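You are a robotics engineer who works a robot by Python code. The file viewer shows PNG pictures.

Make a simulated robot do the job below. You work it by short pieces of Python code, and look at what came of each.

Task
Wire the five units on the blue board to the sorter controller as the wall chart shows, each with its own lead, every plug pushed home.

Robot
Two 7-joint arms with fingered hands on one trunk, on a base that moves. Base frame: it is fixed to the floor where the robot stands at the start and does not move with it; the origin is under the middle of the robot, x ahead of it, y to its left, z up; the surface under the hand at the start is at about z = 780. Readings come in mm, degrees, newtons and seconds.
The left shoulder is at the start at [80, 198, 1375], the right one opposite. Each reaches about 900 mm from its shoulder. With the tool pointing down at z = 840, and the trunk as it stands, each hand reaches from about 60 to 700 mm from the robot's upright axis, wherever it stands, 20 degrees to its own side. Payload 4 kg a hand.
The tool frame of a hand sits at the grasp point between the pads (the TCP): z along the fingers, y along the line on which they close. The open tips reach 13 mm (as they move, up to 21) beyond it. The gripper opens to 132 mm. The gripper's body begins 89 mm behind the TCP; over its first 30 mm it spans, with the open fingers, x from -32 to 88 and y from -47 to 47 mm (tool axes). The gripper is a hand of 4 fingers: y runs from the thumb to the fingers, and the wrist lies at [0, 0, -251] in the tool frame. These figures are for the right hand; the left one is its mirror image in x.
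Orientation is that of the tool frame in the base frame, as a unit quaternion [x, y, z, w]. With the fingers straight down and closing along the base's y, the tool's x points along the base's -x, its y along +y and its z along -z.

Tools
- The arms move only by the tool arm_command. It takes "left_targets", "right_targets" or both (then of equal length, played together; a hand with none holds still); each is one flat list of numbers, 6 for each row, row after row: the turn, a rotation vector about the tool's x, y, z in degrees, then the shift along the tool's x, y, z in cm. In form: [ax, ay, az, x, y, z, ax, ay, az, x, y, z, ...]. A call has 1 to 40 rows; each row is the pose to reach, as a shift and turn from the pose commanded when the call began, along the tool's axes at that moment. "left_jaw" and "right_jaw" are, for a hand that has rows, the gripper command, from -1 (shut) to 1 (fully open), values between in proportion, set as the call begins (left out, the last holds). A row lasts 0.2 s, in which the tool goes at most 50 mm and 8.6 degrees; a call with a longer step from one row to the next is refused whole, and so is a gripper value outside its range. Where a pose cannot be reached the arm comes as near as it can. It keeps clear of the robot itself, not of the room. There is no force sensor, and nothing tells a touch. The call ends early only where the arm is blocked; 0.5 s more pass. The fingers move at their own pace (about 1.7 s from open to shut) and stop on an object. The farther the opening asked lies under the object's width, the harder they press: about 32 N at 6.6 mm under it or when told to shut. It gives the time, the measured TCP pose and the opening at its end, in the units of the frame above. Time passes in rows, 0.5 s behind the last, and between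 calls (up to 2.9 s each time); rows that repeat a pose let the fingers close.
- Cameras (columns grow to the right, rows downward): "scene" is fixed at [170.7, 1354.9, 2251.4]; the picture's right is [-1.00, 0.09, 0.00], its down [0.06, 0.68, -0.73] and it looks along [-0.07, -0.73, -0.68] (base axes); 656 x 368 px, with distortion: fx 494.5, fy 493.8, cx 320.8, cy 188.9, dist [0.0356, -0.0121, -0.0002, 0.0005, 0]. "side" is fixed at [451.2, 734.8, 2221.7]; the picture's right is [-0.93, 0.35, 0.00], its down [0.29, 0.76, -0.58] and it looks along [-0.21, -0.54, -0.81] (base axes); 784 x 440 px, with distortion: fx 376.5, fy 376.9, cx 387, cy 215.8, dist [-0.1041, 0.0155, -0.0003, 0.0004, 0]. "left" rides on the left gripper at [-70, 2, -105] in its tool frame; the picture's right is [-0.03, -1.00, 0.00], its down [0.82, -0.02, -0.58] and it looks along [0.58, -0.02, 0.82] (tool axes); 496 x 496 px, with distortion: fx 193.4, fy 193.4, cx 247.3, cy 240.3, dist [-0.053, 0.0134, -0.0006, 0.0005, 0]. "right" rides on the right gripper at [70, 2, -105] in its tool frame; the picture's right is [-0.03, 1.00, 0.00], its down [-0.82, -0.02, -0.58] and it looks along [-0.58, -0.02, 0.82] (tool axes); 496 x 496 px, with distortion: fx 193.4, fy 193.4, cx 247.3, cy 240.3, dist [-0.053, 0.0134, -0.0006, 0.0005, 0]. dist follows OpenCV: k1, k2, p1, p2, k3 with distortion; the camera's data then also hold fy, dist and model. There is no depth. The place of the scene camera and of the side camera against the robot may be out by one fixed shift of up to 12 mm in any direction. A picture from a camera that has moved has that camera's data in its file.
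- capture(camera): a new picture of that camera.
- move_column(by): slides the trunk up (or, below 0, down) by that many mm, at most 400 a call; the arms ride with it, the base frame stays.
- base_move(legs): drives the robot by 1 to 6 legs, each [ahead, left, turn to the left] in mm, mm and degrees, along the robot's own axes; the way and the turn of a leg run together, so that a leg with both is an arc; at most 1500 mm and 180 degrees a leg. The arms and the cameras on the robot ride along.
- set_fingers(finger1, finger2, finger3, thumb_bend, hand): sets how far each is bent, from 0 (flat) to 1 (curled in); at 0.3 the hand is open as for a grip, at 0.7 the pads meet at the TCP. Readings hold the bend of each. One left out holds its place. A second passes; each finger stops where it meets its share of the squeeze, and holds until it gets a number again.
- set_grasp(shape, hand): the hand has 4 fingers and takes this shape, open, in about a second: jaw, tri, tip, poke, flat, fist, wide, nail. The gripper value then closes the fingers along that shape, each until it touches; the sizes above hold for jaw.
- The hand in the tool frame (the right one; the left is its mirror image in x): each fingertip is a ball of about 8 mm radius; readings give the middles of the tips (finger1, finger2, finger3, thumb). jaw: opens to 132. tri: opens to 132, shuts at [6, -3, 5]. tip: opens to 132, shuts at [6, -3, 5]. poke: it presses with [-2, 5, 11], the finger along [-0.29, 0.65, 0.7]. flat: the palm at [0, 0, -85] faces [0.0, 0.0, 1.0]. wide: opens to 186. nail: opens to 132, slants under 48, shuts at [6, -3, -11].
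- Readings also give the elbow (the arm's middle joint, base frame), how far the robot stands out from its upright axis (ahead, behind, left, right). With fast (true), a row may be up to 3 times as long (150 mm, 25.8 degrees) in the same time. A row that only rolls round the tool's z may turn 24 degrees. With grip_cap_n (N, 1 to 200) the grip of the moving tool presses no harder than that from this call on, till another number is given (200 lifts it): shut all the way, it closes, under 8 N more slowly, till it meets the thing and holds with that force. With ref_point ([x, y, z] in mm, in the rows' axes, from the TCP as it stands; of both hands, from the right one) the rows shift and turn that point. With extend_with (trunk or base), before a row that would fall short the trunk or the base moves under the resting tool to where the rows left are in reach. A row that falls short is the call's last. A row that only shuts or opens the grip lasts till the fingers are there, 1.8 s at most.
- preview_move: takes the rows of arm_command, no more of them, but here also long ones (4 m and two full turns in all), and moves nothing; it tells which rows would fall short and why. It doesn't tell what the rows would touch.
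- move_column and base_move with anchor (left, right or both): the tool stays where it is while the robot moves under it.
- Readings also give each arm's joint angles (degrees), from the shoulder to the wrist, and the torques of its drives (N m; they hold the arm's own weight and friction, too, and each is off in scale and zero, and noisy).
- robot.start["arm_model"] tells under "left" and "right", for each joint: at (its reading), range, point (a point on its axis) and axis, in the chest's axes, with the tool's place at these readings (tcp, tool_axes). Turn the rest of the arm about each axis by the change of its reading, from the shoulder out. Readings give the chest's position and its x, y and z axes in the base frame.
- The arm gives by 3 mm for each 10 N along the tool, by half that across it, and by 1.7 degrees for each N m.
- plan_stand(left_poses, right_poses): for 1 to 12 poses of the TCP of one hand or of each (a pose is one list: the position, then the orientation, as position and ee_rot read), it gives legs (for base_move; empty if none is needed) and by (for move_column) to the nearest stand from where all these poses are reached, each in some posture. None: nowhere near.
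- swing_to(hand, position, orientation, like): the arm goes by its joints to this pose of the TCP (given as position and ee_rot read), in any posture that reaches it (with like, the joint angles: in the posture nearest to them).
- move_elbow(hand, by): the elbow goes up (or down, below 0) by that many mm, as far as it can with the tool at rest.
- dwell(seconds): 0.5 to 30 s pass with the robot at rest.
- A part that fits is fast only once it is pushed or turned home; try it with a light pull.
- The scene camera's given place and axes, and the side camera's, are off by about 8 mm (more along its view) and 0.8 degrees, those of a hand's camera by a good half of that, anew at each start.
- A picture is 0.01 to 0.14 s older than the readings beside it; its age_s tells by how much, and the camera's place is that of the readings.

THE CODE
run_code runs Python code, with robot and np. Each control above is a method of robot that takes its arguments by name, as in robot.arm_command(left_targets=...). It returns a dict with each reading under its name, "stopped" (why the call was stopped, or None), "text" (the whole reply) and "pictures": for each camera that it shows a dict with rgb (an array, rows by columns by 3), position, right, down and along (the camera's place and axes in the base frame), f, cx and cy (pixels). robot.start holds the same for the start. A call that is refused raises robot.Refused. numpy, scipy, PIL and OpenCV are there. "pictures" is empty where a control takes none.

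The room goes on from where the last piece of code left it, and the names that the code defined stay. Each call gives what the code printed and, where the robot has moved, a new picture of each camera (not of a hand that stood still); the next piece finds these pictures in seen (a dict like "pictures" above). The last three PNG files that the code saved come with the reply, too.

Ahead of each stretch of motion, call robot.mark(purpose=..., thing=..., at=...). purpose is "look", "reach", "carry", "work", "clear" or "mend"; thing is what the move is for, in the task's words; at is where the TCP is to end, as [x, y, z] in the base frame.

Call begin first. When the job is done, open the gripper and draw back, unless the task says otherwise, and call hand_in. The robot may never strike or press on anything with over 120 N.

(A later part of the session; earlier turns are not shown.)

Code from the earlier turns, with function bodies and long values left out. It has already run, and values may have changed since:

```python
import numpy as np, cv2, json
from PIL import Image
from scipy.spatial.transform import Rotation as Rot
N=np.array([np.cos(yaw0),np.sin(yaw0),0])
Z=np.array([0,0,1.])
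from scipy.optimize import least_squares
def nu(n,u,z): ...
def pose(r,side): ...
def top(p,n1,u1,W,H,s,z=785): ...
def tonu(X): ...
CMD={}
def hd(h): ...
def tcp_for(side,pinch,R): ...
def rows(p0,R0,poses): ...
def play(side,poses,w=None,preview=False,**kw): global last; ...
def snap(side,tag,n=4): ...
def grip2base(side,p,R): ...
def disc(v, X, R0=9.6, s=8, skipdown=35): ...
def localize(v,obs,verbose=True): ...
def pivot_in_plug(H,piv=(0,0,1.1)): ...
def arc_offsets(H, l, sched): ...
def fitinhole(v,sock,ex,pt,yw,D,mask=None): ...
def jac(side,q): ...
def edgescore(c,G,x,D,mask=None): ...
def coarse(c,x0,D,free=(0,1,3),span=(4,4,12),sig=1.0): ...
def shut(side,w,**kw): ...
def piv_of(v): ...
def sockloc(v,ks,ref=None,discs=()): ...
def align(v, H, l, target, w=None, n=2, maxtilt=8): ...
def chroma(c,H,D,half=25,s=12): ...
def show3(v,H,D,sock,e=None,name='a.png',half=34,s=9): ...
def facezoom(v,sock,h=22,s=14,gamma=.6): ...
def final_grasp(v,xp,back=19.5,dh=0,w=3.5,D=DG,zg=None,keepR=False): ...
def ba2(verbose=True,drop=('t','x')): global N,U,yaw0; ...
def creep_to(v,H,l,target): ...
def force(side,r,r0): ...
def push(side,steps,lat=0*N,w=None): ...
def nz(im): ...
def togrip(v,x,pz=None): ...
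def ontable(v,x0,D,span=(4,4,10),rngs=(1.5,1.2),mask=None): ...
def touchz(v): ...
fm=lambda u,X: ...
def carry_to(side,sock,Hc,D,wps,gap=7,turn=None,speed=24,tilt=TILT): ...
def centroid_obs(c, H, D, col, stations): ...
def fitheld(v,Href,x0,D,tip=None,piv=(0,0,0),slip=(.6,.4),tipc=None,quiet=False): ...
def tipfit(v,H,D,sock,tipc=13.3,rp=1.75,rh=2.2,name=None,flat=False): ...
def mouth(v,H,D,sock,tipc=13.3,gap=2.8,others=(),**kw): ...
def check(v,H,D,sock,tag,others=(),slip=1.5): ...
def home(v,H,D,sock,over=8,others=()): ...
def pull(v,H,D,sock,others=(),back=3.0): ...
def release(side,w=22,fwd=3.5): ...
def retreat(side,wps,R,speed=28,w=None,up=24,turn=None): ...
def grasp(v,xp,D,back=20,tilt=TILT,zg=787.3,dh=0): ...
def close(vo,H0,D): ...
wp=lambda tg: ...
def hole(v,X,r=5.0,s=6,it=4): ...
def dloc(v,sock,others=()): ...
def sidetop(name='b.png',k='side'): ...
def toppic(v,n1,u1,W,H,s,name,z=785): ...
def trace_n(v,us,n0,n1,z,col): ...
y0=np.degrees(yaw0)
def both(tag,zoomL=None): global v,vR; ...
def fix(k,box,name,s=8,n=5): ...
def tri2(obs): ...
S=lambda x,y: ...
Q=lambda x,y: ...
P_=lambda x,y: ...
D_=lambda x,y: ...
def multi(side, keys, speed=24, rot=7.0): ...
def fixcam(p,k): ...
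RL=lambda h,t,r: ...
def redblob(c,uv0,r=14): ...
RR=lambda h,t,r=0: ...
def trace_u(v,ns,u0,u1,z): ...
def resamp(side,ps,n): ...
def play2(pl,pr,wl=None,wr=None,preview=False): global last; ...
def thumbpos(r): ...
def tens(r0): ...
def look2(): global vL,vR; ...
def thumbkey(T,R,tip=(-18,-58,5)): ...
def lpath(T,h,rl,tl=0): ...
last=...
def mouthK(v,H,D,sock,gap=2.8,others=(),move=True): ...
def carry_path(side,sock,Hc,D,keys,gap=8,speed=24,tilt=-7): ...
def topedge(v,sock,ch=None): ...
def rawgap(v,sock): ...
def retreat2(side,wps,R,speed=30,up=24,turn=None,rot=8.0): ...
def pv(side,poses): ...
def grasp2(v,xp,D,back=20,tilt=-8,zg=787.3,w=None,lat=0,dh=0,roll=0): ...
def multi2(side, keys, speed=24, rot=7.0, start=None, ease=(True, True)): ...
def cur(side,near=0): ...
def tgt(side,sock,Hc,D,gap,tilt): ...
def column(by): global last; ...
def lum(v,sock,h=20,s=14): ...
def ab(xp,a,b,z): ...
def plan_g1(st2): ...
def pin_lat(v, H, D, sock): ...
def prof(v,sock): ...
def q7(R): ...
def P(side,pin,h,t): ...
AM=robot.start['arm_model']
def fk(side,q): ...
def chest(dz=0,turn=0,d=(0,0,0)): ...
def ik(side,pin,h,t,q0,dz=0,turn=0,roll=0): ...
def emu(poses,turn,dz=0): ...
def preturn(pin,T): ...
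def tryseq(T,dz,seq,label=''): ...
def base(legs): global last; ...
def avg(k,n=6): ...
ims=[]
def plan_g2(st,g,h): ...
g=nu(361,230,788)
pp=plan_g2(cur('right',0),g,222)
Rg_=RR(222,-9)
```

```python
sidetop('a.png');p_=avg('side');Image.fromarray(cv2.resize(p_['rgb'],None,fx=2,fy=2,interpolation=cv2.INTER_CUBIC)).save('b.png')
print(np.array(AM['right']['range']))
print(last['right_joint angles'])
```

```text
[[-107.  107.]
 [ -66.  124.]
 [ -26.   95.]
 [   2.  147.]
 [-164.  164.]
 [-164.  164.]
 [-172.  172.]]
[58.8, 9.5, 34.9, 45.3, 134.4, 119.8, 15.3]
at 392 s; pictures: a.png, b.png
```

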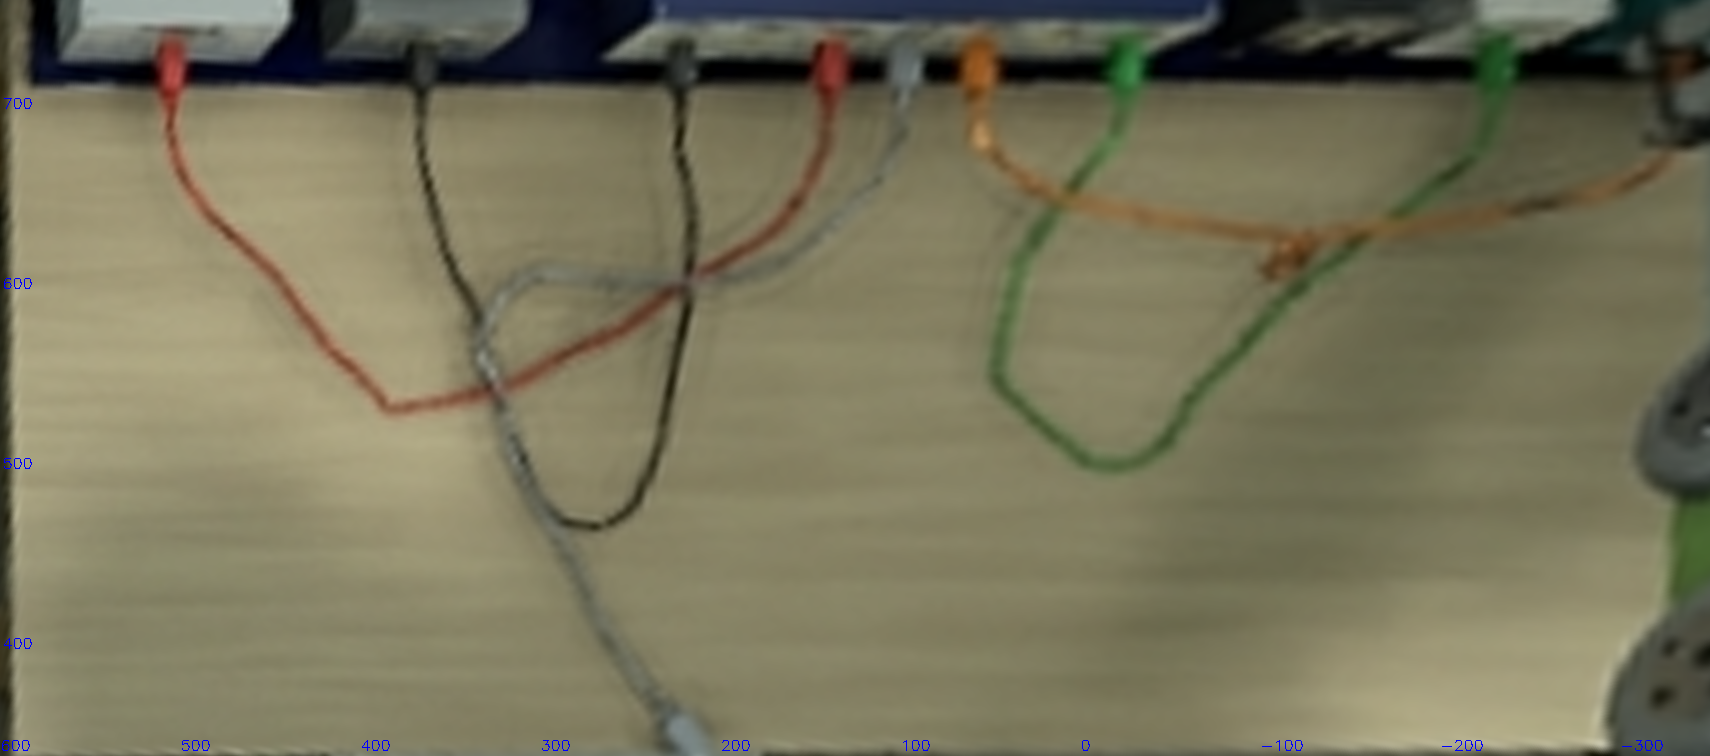

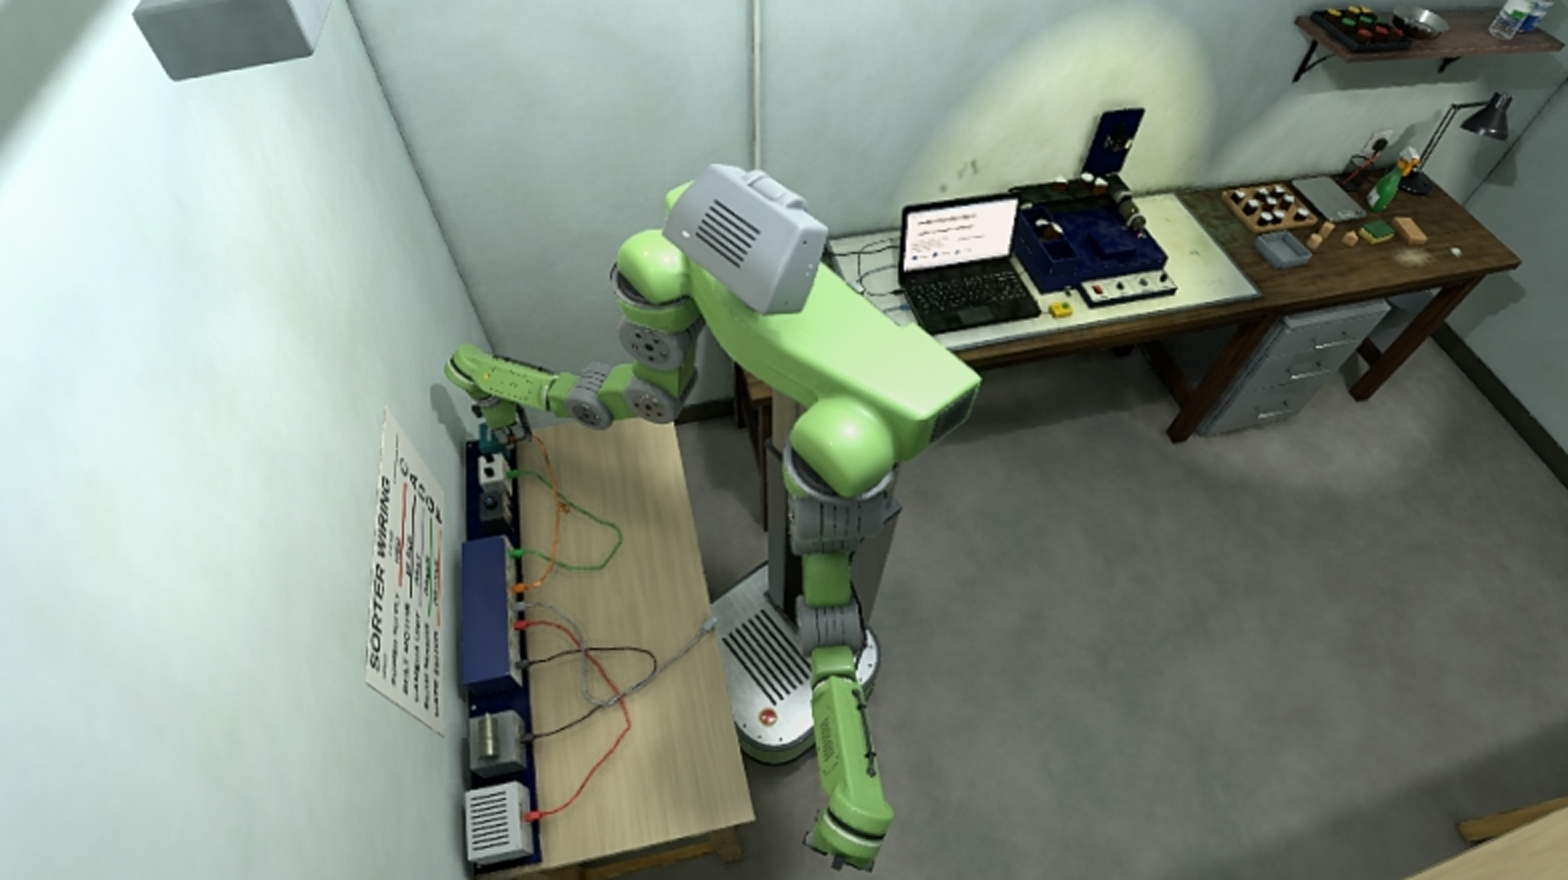

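```python
st=cur('right',0)
def pl(keys,speed=34,rot=8.2): return multi2('right',keys,start=st,speed=speed,rot=rot)
def t_(keys,label=''):
    ps=pl(keys)
    try: r=play('right',ps,preview=True);print(label,len(ps),r['text'][:420].replace('\n',' | '))
    except Exception as ex: print(label,len(ps),ex)
    return ps
h=212
up=(st[0]+Z*32-N*5,0,-9,0)
t_([up,(nu(635,-220,868),20,-8,0),(nu(560,-30,848),90,-8,0),(nu(470,130,832),160,-9,0),(g-hd(y0+h)*25+Z*34,h-5,-9,0),(g+Z*22,h,-9,0)],'A')
t_([up,(nu(635,-220,868),20,-8,0),(nu(570,-30,848),70,-8,0),(nu(500,150,830),130,-9,0),(nu(420,240,818),190,-9,0),(g+Z*22,h,-9,0)],'B')
t_([up,(nu(635,-220,868),20,-8,0),(nu(570,-30,848),70,-8,0),(nu(500,150,830),110,-9,0),(nu(410,230,818),160,-9,0),(g+Z*22,h,-9,0)],'C')
t_([up,(nu(635,-220,868),30,-8,0),(nu(570,-30,848),100,-8,0),(nu(520,150,830),170,-9,0),(nu(430,250,818),205,-9,0),(g+Z*22,h,-9,0)],'D')
print(ik('right',g+Z*22,h,-9,np.array([50,-30,40,80,120,150,-130.])))
```

```text
A 33 right hand would fall short: row 27, 28, 29, 30, 31, 32, 33 (row 27: joint 7 at its end (1 is at the shoulder); short by 8.0 mm and 107.0 degrees; another posture of the arm reaches the last pose; with extend_with the robot looks for a place from which the rows are in reach) | right fingertips at the last pose, as now bent (base frame): [[423.0, 191.0, 819.0], [393.0, 171.0, 812.0], [384.0, 190.0, 812.0], [419.0, 198.0
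B 33 right hand would fall short: row 27, 28, 29, 30, 31, 32, 33 (row 27: joint 7 at its end (1 is at the shoulder); short by 6.0 mm and 112.0 degrees; another posture of the arm reaches the last pose; with extend_with the robot looks for a place from which the rows are in reach) | right fingertips at the last pose, as now bent (base frame): [[423.0, 191.0, 819.0], [393.0, 171.0, 812.0], [384.0, 190.0, 812.0], [419.0, 198.0
C 34 right hand would fall short: row 28, 29, 30, 31, 32, 33, 34 (row 28: joint 7 at its end (1 is at the shoulder); short by 3.0 mm and 120.0 degrees; another posture of the arm reaches the last pose; with extend_with the robot looks for a place from which the rows are in reach) | right fingertips at the last pose, as now bent (base frame): [[423.0, 191.0, 819.0], [393.0, 171.0, 812.0], [384.0, 190.0, 812.0], [419.0, 198.0
D 34 right hand would fall short: row 27, 28, 29, 30, 31, 32, 33, 34 (row 27: joint 7 at its end (1 is at the shoulder); short by 8.0 mm and 97.0 degrees; another posture of the arm reaches the last pose; with extend_with the robot looks for a place from which the rows are in reach) | right fingertips at the last pose, as now bent (base frame): [[423.0, 191.0, 819.0], [393.0, 171.0, 812.0], [384.0, 190.0, 812.0], [419.0, 19
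(array([-62., -31.,  28.,  98., 137., 110., -70.]), np.float64(0.0))
at 392 s; pictures: scene, side
```

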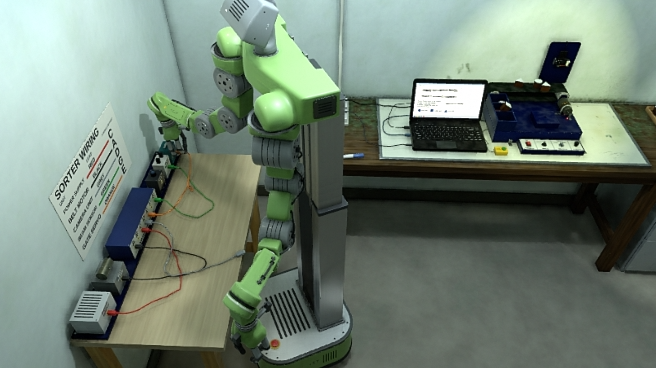

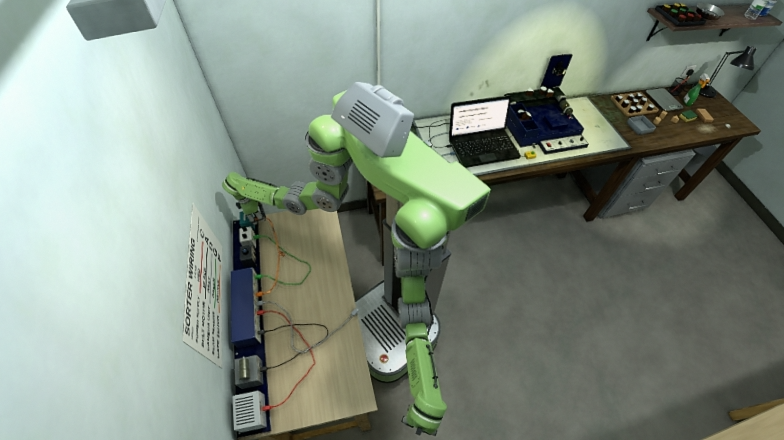

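```python
ps=pl([up,(nu(635,-220,868),20,-8,0),(nu(560,-30,848),90,-8,0),(nu(470,130,832),160,-9,0),(g-hd(y0+h)*25+Z*34,h-5,-9,0),(g+Z*22,h,-9,0)])
print(np.array(rows(*CMD['right'],ps)).reshape(-1,6).round(1)[20:])
```

```text
[[  21.2   -0.3 -136.1   17.4   36.1    2.2]
 [  22.5   -0.2 -143.9   18.3   38.1    2.5]
 [  23.9   -0.2 -151.6   19.3   40.1    2.8]
 [  25.2   -0.1 -159.3   20.4   42.2    3.2]
 [  26.5   -0.1 -167.1   21.5   44.2    3.5]
 [  27.8   -0.1 -174.8   22.8   46.3    3.9]
 [ -27.5    0.1  173.    24.2   48.5    4.3]
 [ -26.3    0.1  165.2   25.7   50.5    4.7]
 [ -25.2    0.1  158.1   27.1   52.3    5.2]
 [ -24.3    0.1  152.7   28.3   53.4    5.6]
 [ -23.7    0.1  148.7   29.4   53.7    6.2]
 [ -23.4    0.1  146.8   30.1   53.3    6.8]
 [ -23.3    0.1  146.2   30.3   53.2    6.9]]
at 392 s; pictures: none, as the robot has not moved
```

```python
def rows(p0,R0,poses):
    o=[];prev=np.zeros(3)
    for p,R in poses:
        rv=np.degrees(Rot.from_matrix(R0.T@R).as_rotvec());a=np.linalg.norm(rv)
        if a>90:
            alt=rv/a*(a-360)
            if np.linalg.norm(alt-prev)<np.linalg.norm(rv-prev): rv=alt
        prev=rv;o+=list(rv)+list(R0.T@(p-p0)/10)
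    return [float(x) for x in o]
psA=t_([up,(nu(635,-220,868),20,-8,0),(nu(560,-30,848),90,-8,0),(nu(470,130,832),160,-9,0),(g-hd(y0+h)*25+Z*34,h-5,-9,0),(g+Z*22,h,-9,0)],'A')
print(np.array(rows(*CMD['right'],psA)).reshape(-1,6).round(1)[22:])
print(play('right',psA,preview=True)['text'])
```

```text
A 33 every row is in reach | right fingertips at the last pose, as now bent (base frame): [[423.0, 191.0, 819.0], [393.0, 171.0, 812.0], [384.0, 190.0, 812.0], [419.0, 198.0, 819.0]]
[[  23.9   -0.2 -151.6   19.3   40.1    2.8]
 [  25.2   -0.1 -159.3   20.4   42.2    3.2]
 [  26.5   -0.1 -167.1   21.5   44.2    3.5]
 [  27.8   -0.1 -174.8   22.8   46.3    3.9]
 [  29.    -0.1 -182.6   24.2   48.5    4.3]
 [  30.3   -0.1 -190.3   25.7   50.5    4.7]
 [  31.4   -0.1 -197.4   27.1   52.3    5.2]
 [  32.3   -0.1 -202.9   28.3   53.4    5.6]
 [  32.9   -0.1 -206.8   29.4   53.7    6.2]
 [  33.2   -0.1 -208.7   30.1   53.3    6.8]
 [  33.3   -0.1 -209.3   30.3   53.2    6.9]]
every row is in reach
right fingertips at the last pose, as now bent (base frame): [[423.0, 191.0, 819.0], [393.0, 171.0, 812.0], [384.0, 190.0, 812.0], [419.0, 198.0, 819.0]]
at 392 s; pictures: scene, side
```

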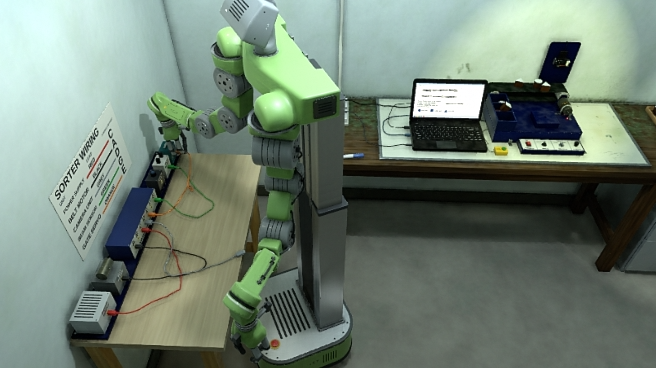

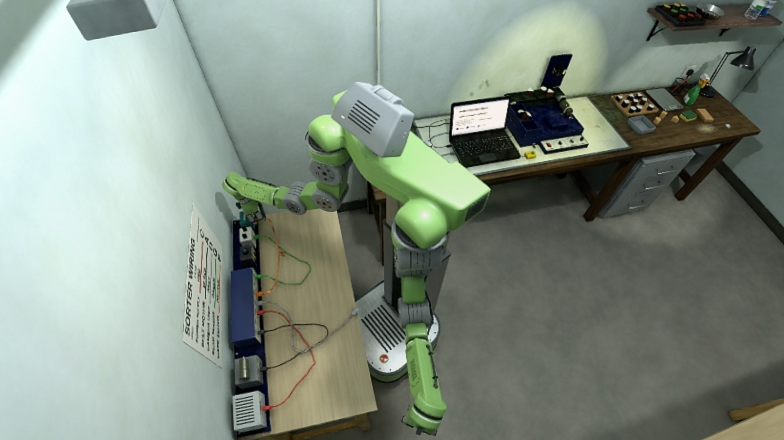

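```python
keys=[(st[0]+Z*22-N*1,0,-9,0),(st[0]+Z*42-N*12,0,-9,0),(nu(635,-220,870),25,-8,0),(nu(560,-30,848),90,-8,0),(nu(470,130,832),160,-9,0),(g-hd(y0+h)*25+Z*34,h-3,-9,0),(g+Z*22,h,-9,0)]
ps=t_(keys,'A')
for p,R in ps[:7]: print(tonu(grip2base('right',p,R)[0]).round(1))
seq=[(st[0]+Z*30,0,-9),(nu(635,-220,870),25,-8),(nu(560,-30,848),90,-8),(nu(470,130,832),160,-9),(g+Z*22,h,-9),(g,h,-9),(g+Z*40,h,-9),(g+Z*95+N*30,h-10,-9),(nu(460,190,900),150,-8),(nu(530,110,900),85,-8),(nu(600,0,875),20,-8),(nu(650,-100,850),0,-8),(nu(700,-103,829),0,-8)]
ps2=[(tcp_for('right',a,RR(h_,t__)),RR(h_,t__)) for a,h_,t__ in seq]
print(play('right',ps2,preview=True)['text'][:400])
```

```text
A 34 every row is in reach | right fingertips at the last pose, as now bent (base frame): [[423.0, 191.0, 819.0], [393.0, 171.0, 812.0], [384.0, 190.0, 812.0], [419.0, 198.0, 819.0]]
[ 703.1 -292.8  834.5]
[ 702.6 -292.8  843.9]
[ 698.9 -292.8  859. ]
[ 685.5 -283.6  870.5]
[ 668.9 -263.8  871.9]
[ 652.7 -241.4  870.8]
[ 639.7 -218.9  868.9]
every row is in reach
right fingertips at the last pose, as now bent (base frame): [[645.0, -187.0, 837.0], [681.0, -186.0, 831.0], [678.0, -206.0, 831.0], [644.0, -195.0, 837.0]]
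at 392 s; pictures: scene, side
```

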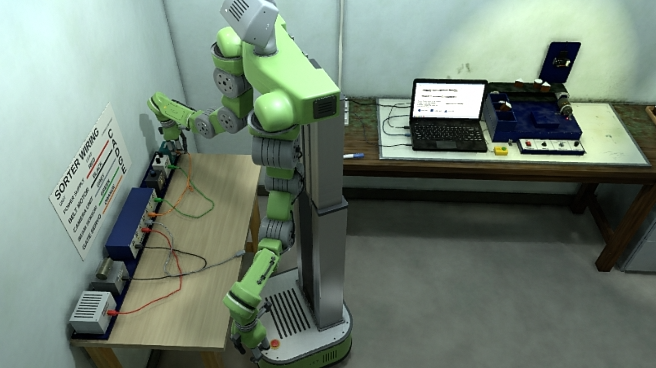

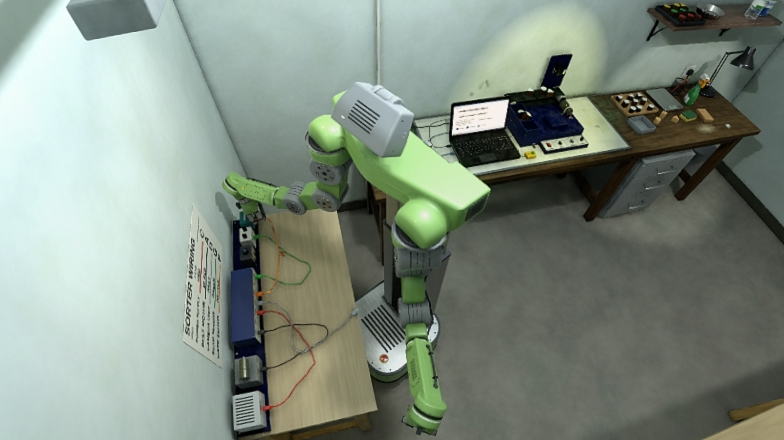

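```python
robot.mark(purpose='clear',thing='orange plug in the gate servo',at=(CMD['right'][0]+Z*40).tolist())
release('right',w=23,fwd=2.8)
print(last['right_gripper_width'],last['right_fingertips'])
assert last['right_gripper_width']>15
st=cur('right',0)
keys=[(st[0]+Z*22-N*1,0,-9,0),(st[0]+Z*42-N*12,0,-9,0),(nu(635,-220,870),25,-8,0),(nu(560,-30,848),90,-8,0),(nu(470,130,832),160,-9,0),(g-hd(y0+h)*25+Z*34,h-3,-9,0),(g+Z*23,h,-9,0)]
ps=pl(keys);t=pv('right',ps);print(t)
assert t.startswith('every')
CUR='grey';THING='free plug of the grey lead'
robot.mark(purpose='reach',thing=THING,at=ps[-1][0].tolist())
play('right',ps)
print(last['right_joint angles'])
v=snap('right','hover g2',4)
toppic(v,430,300,140,140,6,'a.png',z=786)
sidetop('b.png')
```

```text
t=392.6 stop=None right pinch nu=[ 705.78 -292.55  832.92] head=-7.71 zax=[-0.1519 -0.0002 -0.9884] w=0.7 meas-cmd=[-0.31  0.3   1.46] rot=[ 0.05 -0.33 -0.04]
  tips [[17.8, 4.4, 3.8], [-17.7, 9.9, 4.9], [-18.0, -11.3, 4.8], [17.8, -4.2, 3.9]] bend [0.72, 0.69, 0.68, 0.71]
  q [58.6, 10.0, 34.6, 45.1, 134.5, 119.6, 15.7] tau [-1.01, 12.51, 10.26, 5.77, -0.32, -0.01, 0.1] chest z 1386.6
t=393.7 stop=None right pinch nu=[ 706.49 -292.76  831.66] head=-7.71 zax=[-0.1558 -0.0005 -0.9878] w=23.1 meas-cmd=[0.42 0.09 0.26] rot=[ 0.03 -0.1  -0.04]
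  tips [[18.4, 18.6, 4.4], [-17.6, 19.6, 4.4], [-17.8, -19.7, 5.3], [18.5, -20.2, 5.4]] bend [0.63, 0.63, 0.63, 0.63]
  q [58.6, 10.0, 34.5, 45.0, 134.5, 119.6, 15.6] tau [-1.08, 13.99, 11.57, 6.65, -0.25, -0.11, 0.09] chest z 1386.6
23.1 [[18.4, 18.6, 4.4], [-17.6, 19.6, 4.4], [-17.8, -19.7, 5.3], [18.5, -20.2, 5.4]]
every row is in reach
t=397.5 stop=stopped in row 15 (right hand): the arm was blocked; the commanded pose is now the measured one right pinch nu=[585.48 -91.73 855.97] head=61.42 zax=[-0.0407 -0.1316 -0.9905] w=22.7 meas-cmd=[ 203.91 -346.72   44.65] rot=[   1.43    0.7  -142.75]
  tips [[17.5, 20.0, 4.7], [-17.9, 18.6, 4.7], [-18.6, -19.7, 5.1], [18.5, -20.2, 5.4]] bend [0.63, 0.63, 0.63, 0.63]
  q [35.1, -43.3, 56.2, 85.4, 129.2, 123.3, -33.1] tau [-1.81, 0.76, 8.88, 6.81, -0.24, -0.24, 0.09] chest z 1382.7
clock: 397.5
left_position: [308.7, 645.8, 935.7]
left_ee_rot: [0.917, 0.4, -0.002, 0.004]
left_gripper_width: 7.5
left_shape: fingers
left_bend: [0.68, 0.63, 0.65, 0.68]
left_fingertips: [[-17.8, 10.6, 5.0], [17.9, 20.5, 5.3], [18.0, -17.1, 5.1], [-18.7, -11.0, 5.2]]
left_joint angles: [55.5, -19.9, 52.8, 79.6, 119.8, 148.2, 3.7]
left_joint torques: [-0.66, 7.2, 10.48, 5.76, -0.12, 0.05, 0.05]
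left_elbow: [224.3, 365.0, 1103.9]
right_position: [559.7, -184.3, 863.4]
right_ee_rot: [-0.51, 0.858, -0.039, -0.057]
right_gripper_width: 22.7
right_shape: jaw
right_bend: [0.63, 0.63, 0.63, 0.63]
right_fingertips: [[17.5, 20.0, 4.7], [-17.9, 18.6, 4.7], [-18.6, -19.7, 5.1], [18.5, -20.2, 5.4]]
right_joint angles: [35.1, -43.3, 56.2, 85.4, 129.2, 123.3, -33.1]
right_joint torques: [-1.81, 0.76, 8.88, 6.81, -0.24, -0.24, 0.09]
right_elbow: [282.2, -61.5, 1105.4]
right joints allow a turn about the tool's z of: [210.0, 0.0]
trunk travel left (down, up): [-792.0, 48.0]
robot x, y, heading: [185.9, 93.6, 17.5]
stands out: [352.0, 275.0, 558.0, 434.0]
chest position: [186.6, 91.0, 1382.7]
chest axes: [[0.9535, 0.3013, -0.0009], [-0.3013, 0.9535, -0.0002], [0.0008, 0.0005, 1.0]]
stopped in row 15 (right hand): the arm was blocked; the commanded pose is now the measured one
[35.1, -43.3, 56.2, 85.4, 129.2, 123.3, -33.1]
at 397 s; pictures: scene, right, side, a.png, b.png
```

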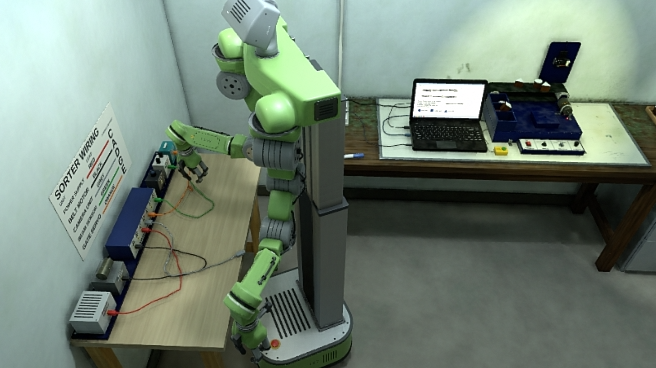

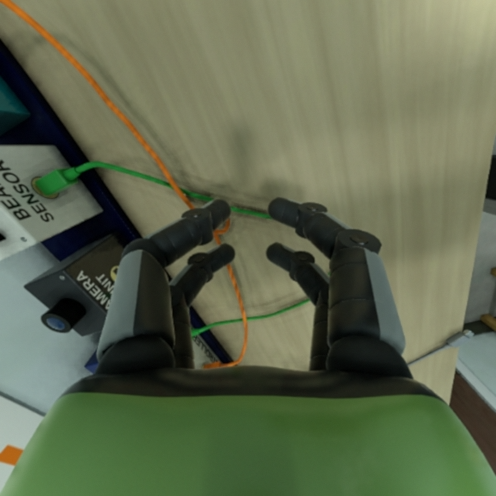

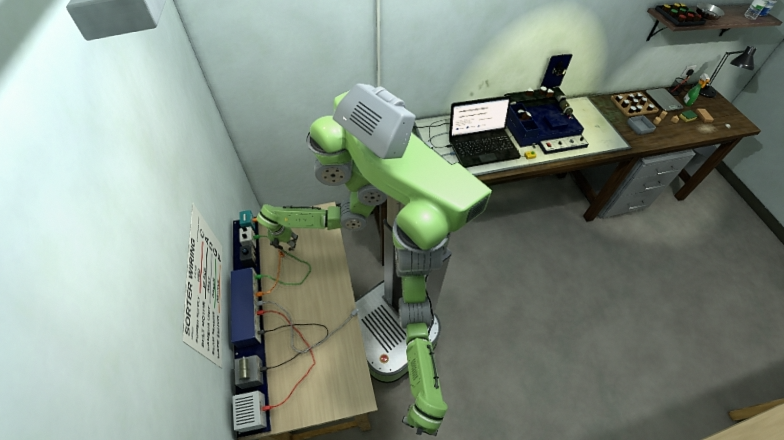

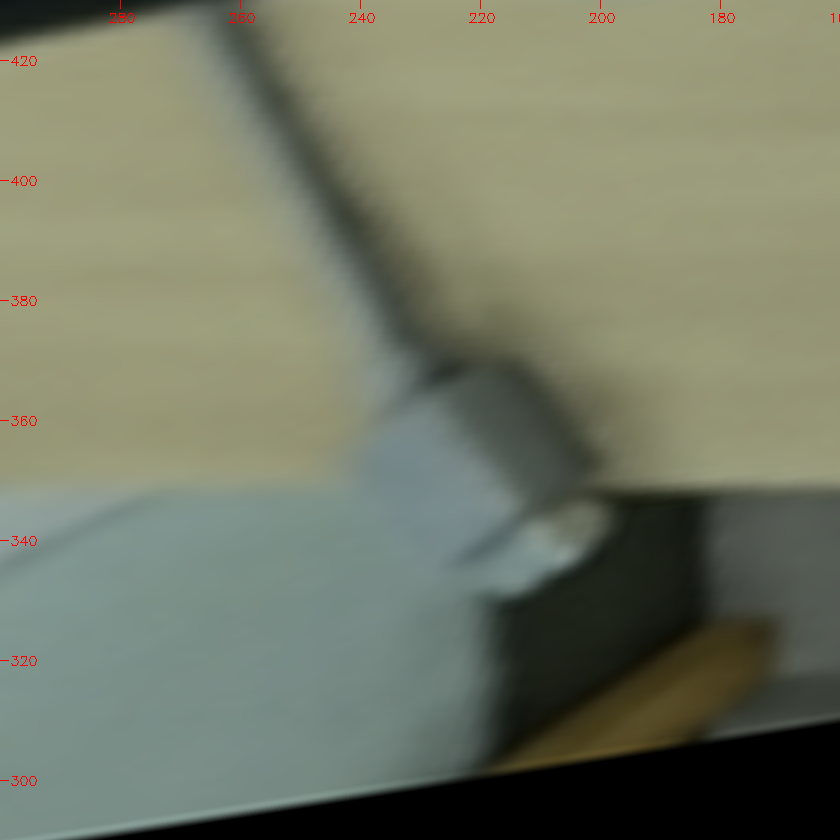

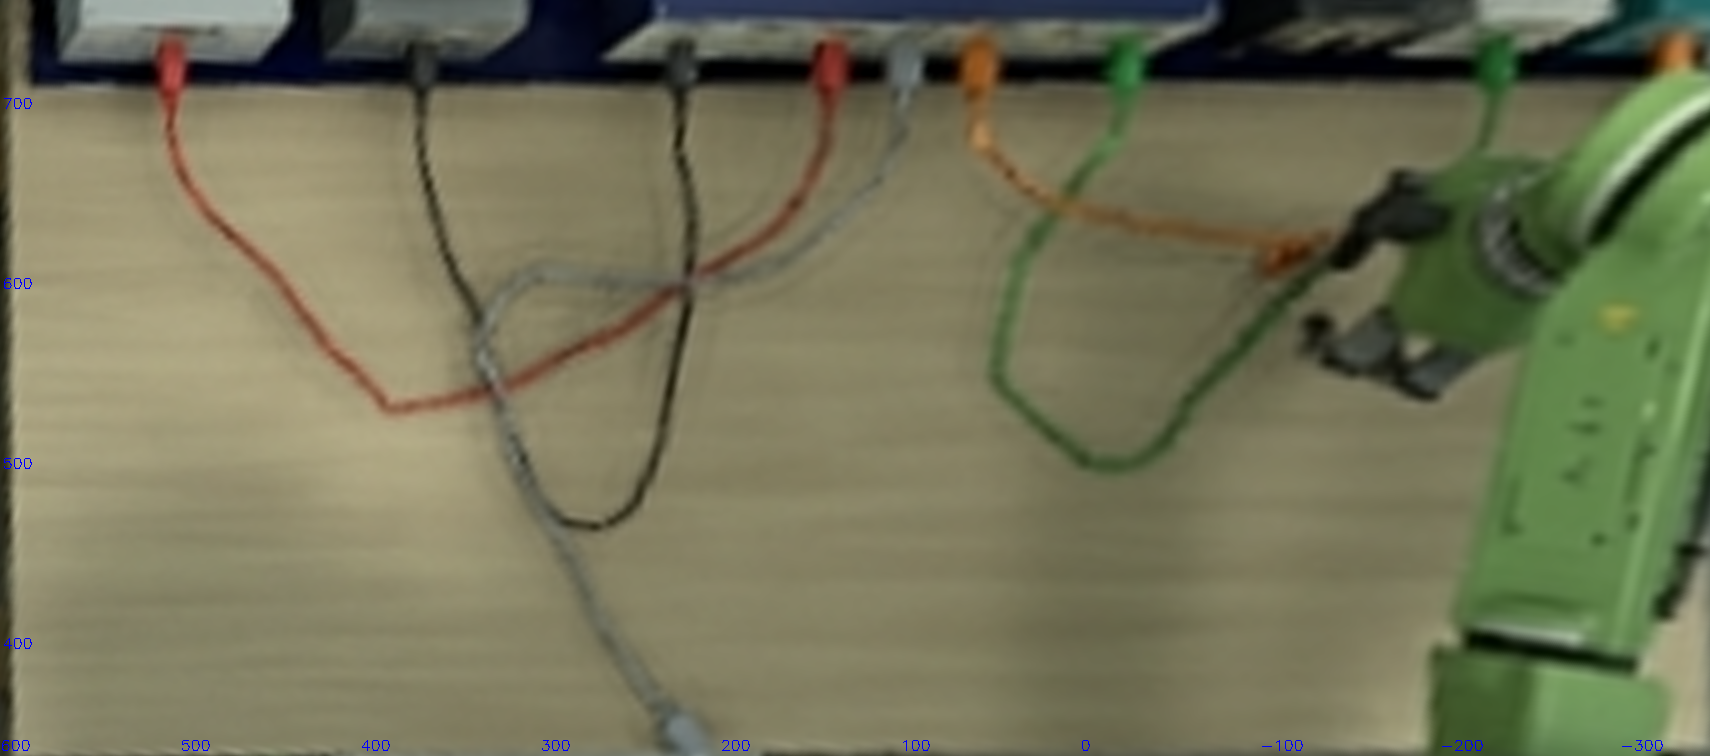

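```python
CMD['right']=pose(last,'right');CMD['left']=pose(last,'left')
print(AM['right'])
q=np.array(last['right_joint angles']);p,R,pts=fk('right',q);print(np.array(pts).round(0),p.round(0))
fix('side',(280,80,500,300),'a.png',s=5);fix('scene',(150,0,380,230),'b.png',s=5)
st=cur('right',60);print(st)
keys=[(nu(560,-30,848),90,-8,0),(nu(470,130,832),160,-9,0),(g-hd(y0+h)*25+Z*34,h-3,-9,0),(g+Z*23,h,-9,0)]
t_(keys,'cont');
```

```text
{'at': [-16.41, -48.13, 92.0, 74.18, 105.83, 163.86, 32.24], 'range': [[-107.0, 107.0], [-66.0, 124.0], [-26.0, 95.0], [2.0, 147.0], [-164.0, 164.0], [-164.0, 164.0], [-172.0, 172.0]], 'point': [[78.3, -198.7, 100.1], [78.4, -198.7, 0.1], [-41.4, -233.9, -112.2], [95.2, -193.6, -208.1], [194.1, -164.5, -193.8], [369.7, -112.8, -96.0], [369.8, -112.8, -166.0]], 'axis': [[0.0012, 0.0008, -1.0], [0.2825, -0.9593, -0.0005], [0.2825, -0.9593, -0.0005], [0.2825, -0.9593, -0.0005], [0.846, 0.2489, 0.4715], [0.7332, 0.4623, -0.4987], [0.0014, 0.001, -1.0]], 'slides': [False, False, False, False, False, False, False], 'tcp': [370.0, -112.6, -347.3], 'tool_axes': [[-1.0, 0.0001, -0.0014], [0.0001, 1.0, 0.001], [0.0014, 0.001, -1.0]]}
[[  78. -199.  100.]
 [  78. -199.    0.]
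 [ -16. -132. -122.]
 [  44. -174. -278.]
 [ 127. -232. -299.]
 [ 295. -351. -269.]
 [ 289. -358. -339.]] [ 272. -376. -518.]
(array([ 567.93936849, -169.26801108,  855.97355295]), np.float64(69.23755756096702), np.float64(-7.900614477832744), np.float64(-0.5027727192581937))
cont 22 every row is in reach | right fingertips at the last pose, as now bent (base frame): [[428.0, 175.0, 818.0], [395.0, 162.0, 813.0], [380.0, 197.0, 812.0], [412.0, 212.0, 817.0]]
at 397 s; pictures: scene, side, a.png, b.png
```

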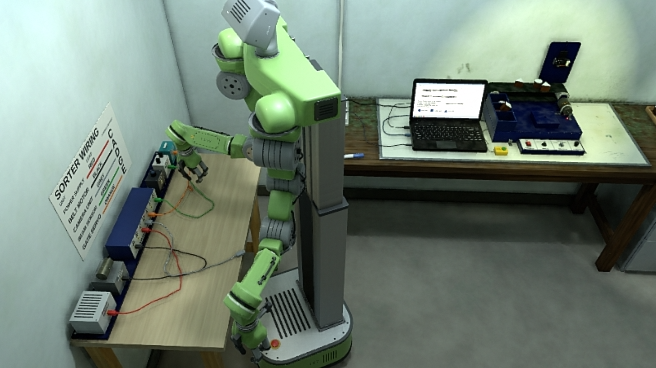

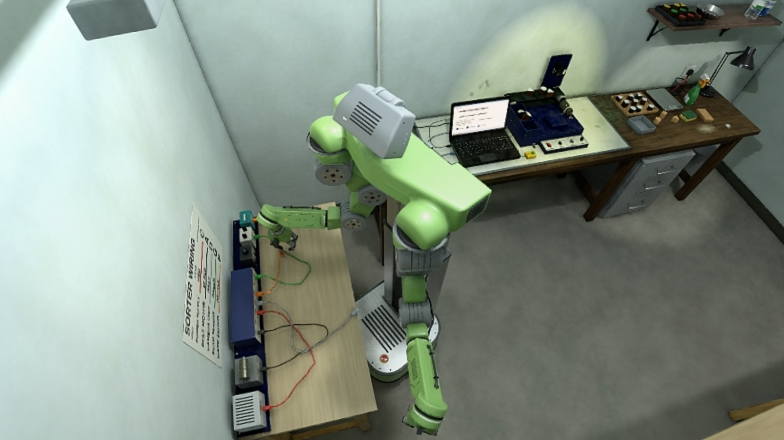

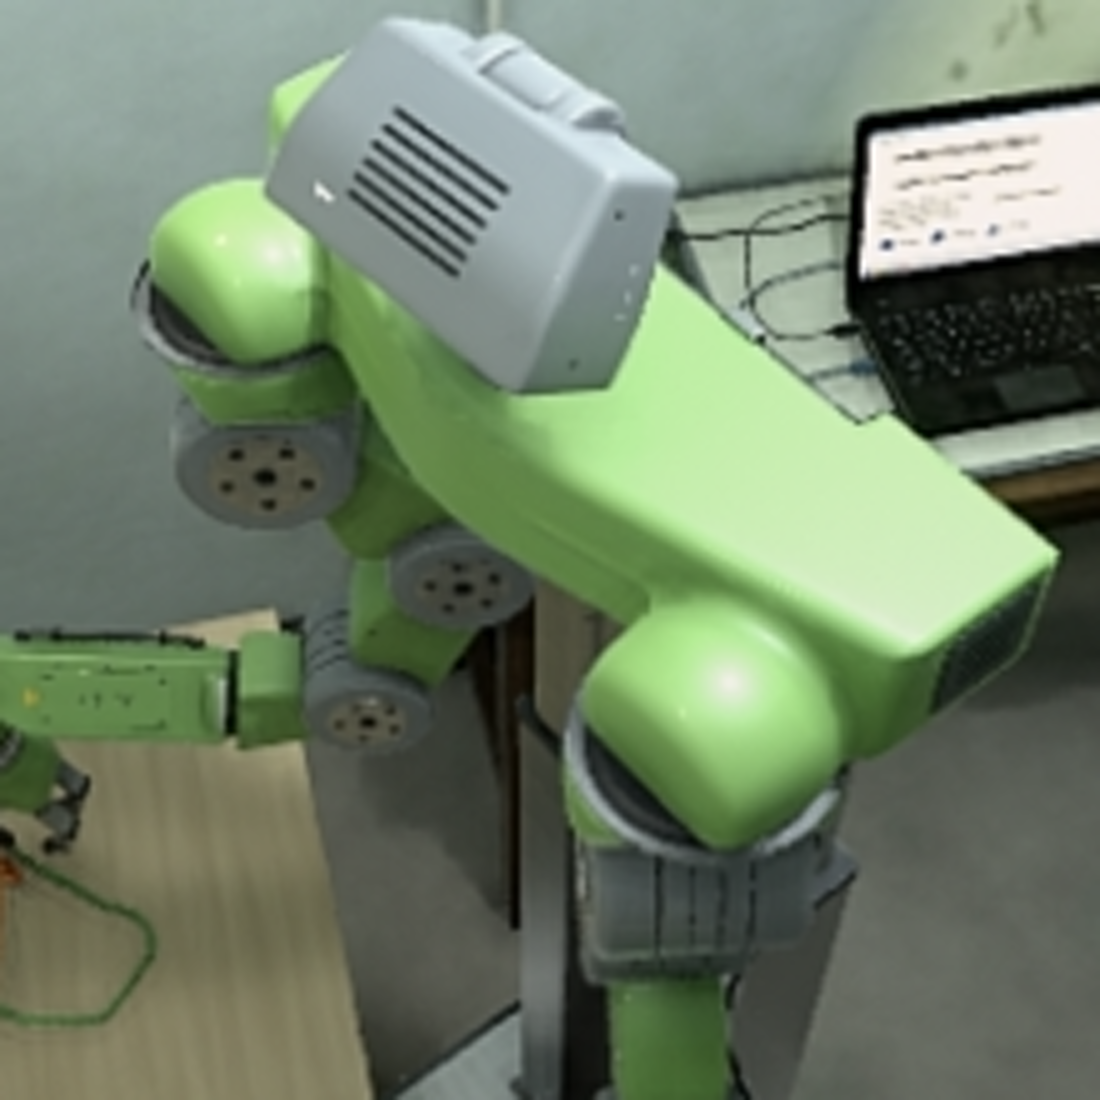

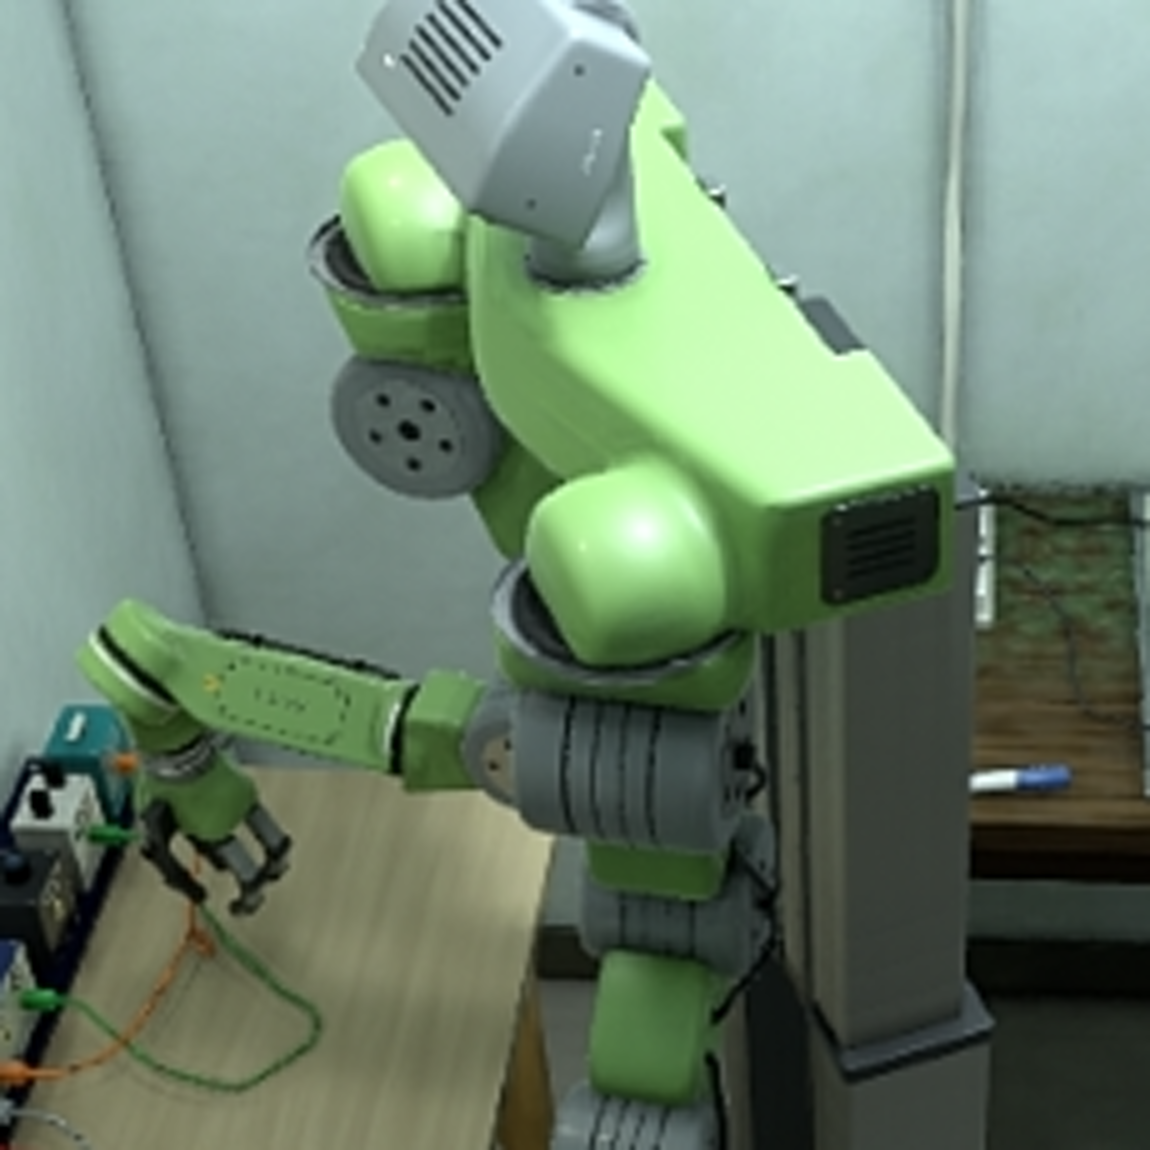

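```python
o_=np.array(last['chest position']);A_=np.array(last['chest axes']).T
def ikq3(p,R,q0,q3):
    pt=A_.T@(p-o_);Rt_=A_.T@R
    def res(q):
        pp,R_,_=fk('right',q);return np.r_[pp-pt,Rot.from_matrix(R_@Rt_.T).as_rotvec()*200,(q[2]-q3)*2,(q-q0)*.002]
    s=least_squares(res,q0);return s.x
def survey(ps,q3s=(56,75),step=2):
    for q3 in q3s:
        q0=np.array(last['right_joint angles'],float);print('q3',q3)
        for i,(p,R) in enumerate(ps):
            q0=ikq3(p,R,q0,q3)
            if i%step==0 or i==len(ps)-1: print(i+1,tonu(grip2base('right',p,R)[0]).round(0),q0.round(0),'J3',np.round(fk('right',q0)[2][2]))
print('old path');survey(ps[12:18],q3s=(56,),step=1)
keys=[(nu(630,-40,862),72,-8,0),(nu(640,90,860),100,-8,0),(nu(560,220,840),150,-9,0),(g-hd(y0+h)*45+Z*32,h-8,-9,0),(g+Z*23,h,-9,0)]
pn=t_(keys,'wide');survey(pn)
```

```text
old path
q3 56
1 [581. -85. 854.] [ 33. -44.  56.  86. 129. 123. -33.] J3 [ -19. -134. -121.]
2 [572. -64. 852.] [ 29. -47.  56.  88. 130. 121. -35.] J3 [ -29. -140. -115.]
3 [563. -43. 850.] [ 24. -49.  56.  89. 132. 119. -37.] J3 [ -38. -147. -110.]
4 [553. -23. 848.] [ 19. -51.  56.  90. 133. 117. -38.] J3 [ -46. -157. -105.]
5 [544.  -4. 846.] [ 13. -53.  56.  91. 133. 115. -39.] J3 [ -53. -168. -100.]
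6 [534.  15. 844.] [  7. -55.  56.  92. 134. 114. -40.] J3 [ -58. -181.  -97.]
wide 24 every row is in reach | right fingertips at the last pose, as now bent (base frame): [[428.0, 175.0, 818.0], [395.0, 162.0, 813.0], [380.0, 197.0, 812.0], [412.0, 212.0, 817.0]]
q3 56
1 [588. -88. 856.] [ 34. -43.  56.  85. 129. 123. -32.] J3 [ -16. -135. -124.]
3 [611. -61. 859.] [ 28. -38.  56.  82. 127. 126. -30.] J3 [ -14. -150. -132.]
5 [632.  -2. 861.] [ 17. -34.  56.  78. 127. 128. -29.] J3 [ -11. -172. -140.]
7 [634.  62. 860.] [  5. -31.  56.  74. 127. 127. -31.] J3 [  -8. -191. -144.]
9 [621. 114. 855.] [ -5. -30.  56.  73. 128. 124. -35.] J3 [  -5. -205. -145.]
11 [598. 158. 850.] [-13. -30.  56.  71. 130. 121. -40.] J3 [  -3. -218. -146.]
13 [569. 193. 843.] [-21. -31.  56.  71. 132. 117. -45.] J3 [  -1. -230. -145.]
15 [534. 218. 837.] [-29. -33.  56.  72. 134. 114. -51.] J3 [  -0. -242. -142.]
17 [492. 234. 832.] [-37. -35.  56.  73. 136. 111. -57.] J3 [   1. -257. -137.]
19 [445. 243. 826.] [-46. -39.  56.  75. 138. 108. -62.] J3 [   5. -273. -132.]
21 [396. 246. 818.] [-55. -41.  56.  77. 140. 104. -66.] J3 [  15. -289. -126.]
23 [365. 232. 812.] [-61. -45.  56.  79. 141. 102. -66.] J3 [  21. -303. -118.]
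24 [361. 230. 811.] [-62. -46.  56.  79. 141. 101. -66.] J3 [  21. -305. -117.]
q3 75
1 [588. -88. 856.] [ 34. -53.  75.  70. 135. 114. -26.] J3 [ -33. -124. -101.]
3 [611. -61. 859.] [ 28. -49.  75.  66. 133. 116. -23.] J3 [ -33. -140. -111.]
5 [632.  -2. 861.] [ 17. -43.  75.  62. 133. 118. -22.] J3 [ -32. -166. -122.]
7 [634.  62. 860.] [  5. -40.  75.  58. 133. 117. -24.] J3 [ -29. -189. -129.]
9 [621. 114. 855.] [ -5. -39.  75.  56. 134. 114. -29.] J3 [ -26. -207. -131.]
11 [598. 158. 850.] [-13. -39.  75.  54. 135. 111. -34.] J3 [ -23. -223. -131.]
13 [569. 193. 843.] [-21. -39.  75.  54. 137. 108. -39.] J3 [ -20. -237. -130.]
15 [534. 218. 837.] [-29. -41.  75.  55. 138. 105. -46.] J3 [ -18. -252. -126.]
17 [492. 234. 832.] [-37. -44.  75.  57. 140. 102. -52.] J3 [ -15. -269. -120.]
19 [445. 243. 826.] [-46. -48.  75.  59. 142.  99. -57.] J3 [  -8. -287. -113.]
21 [396. 246. 818.] [-55. -51.  75.  61. 144.  96. -62.] J3 [   3. -305. -106.]
23 [365. 232. 812.] [-61. -55.  75.  63. 145.  93. -62.] J3 [  12. -319.  -96.]
24 [361. 230. 811.] [-62. -56.  75.  63. 145.  93. -61.] J3 [  13. -320.  -95.]
at 397 s; pictures: scene, side
```

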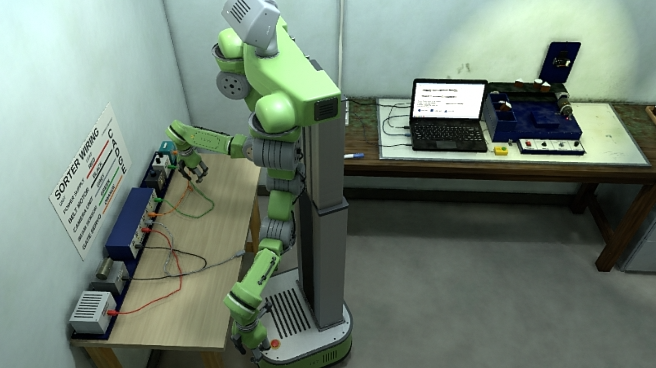

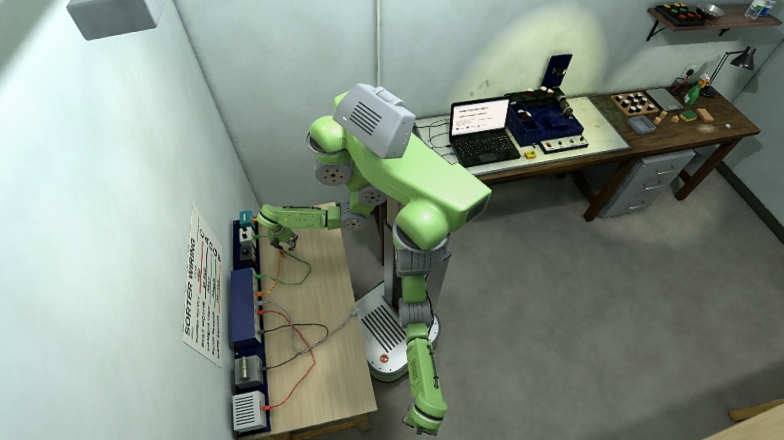

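```python
keys=[(nu(642,-55,858),68,-8,0),(nu(652,90,856),100,-8,0),(nu(565,228,840),150,-9,0),(g-hd(y0+h)*45+Z*33,h-6,-9,0),(g+Z*23+N*2,h+2,-9,0)]
pn=pl(keys,speed=28,rot=7.0);t=pv('right',pn);print(len(pn),t);assert t.startswith('every')
robot.mark(purpose='reach',thing=THING,at=pn[-1][0].tolist())
play('right',pn)
if last['stopped']: CMD['right']=pose(last,'right')
print(fk('right',np.array(last['right_joint angles']))[2][2])
v=snap('right','hover g2',4)
toppic(v,430,300,140,140,6,'a.png',z=786)
```

```text
29 every row is in reach
t=404.1 stop=None right pinch nu=[362.01 227.96 811.26] head=-154.06 zax=[ 0.1235  0.0849 -0.9887] w=22.7 meas-cmd=[-0.89 -2.1   0.15] rot=[-0.1   0.39 -0.29]
  tips [[17.5, 20.0, 4.7], [-17.9, 18.6, 4.7], [-18.6, -19.7, 5.1], [18.5, -20.2, 5.4]] bend [0.63, 0.63, 0.63, 0.63]
  q [-60.9, -43.4, 50.5, 84.1, 140.9, 103.5, -69.7] tau [-0.75, 2.28, 8.38, 7.4, -0.22, -0.36, 0.08] chest z 1382.4
[  22.48408233 -299.36524787 -122.10294115]
at 404 s; pictures: scene, right, side, a.png
```

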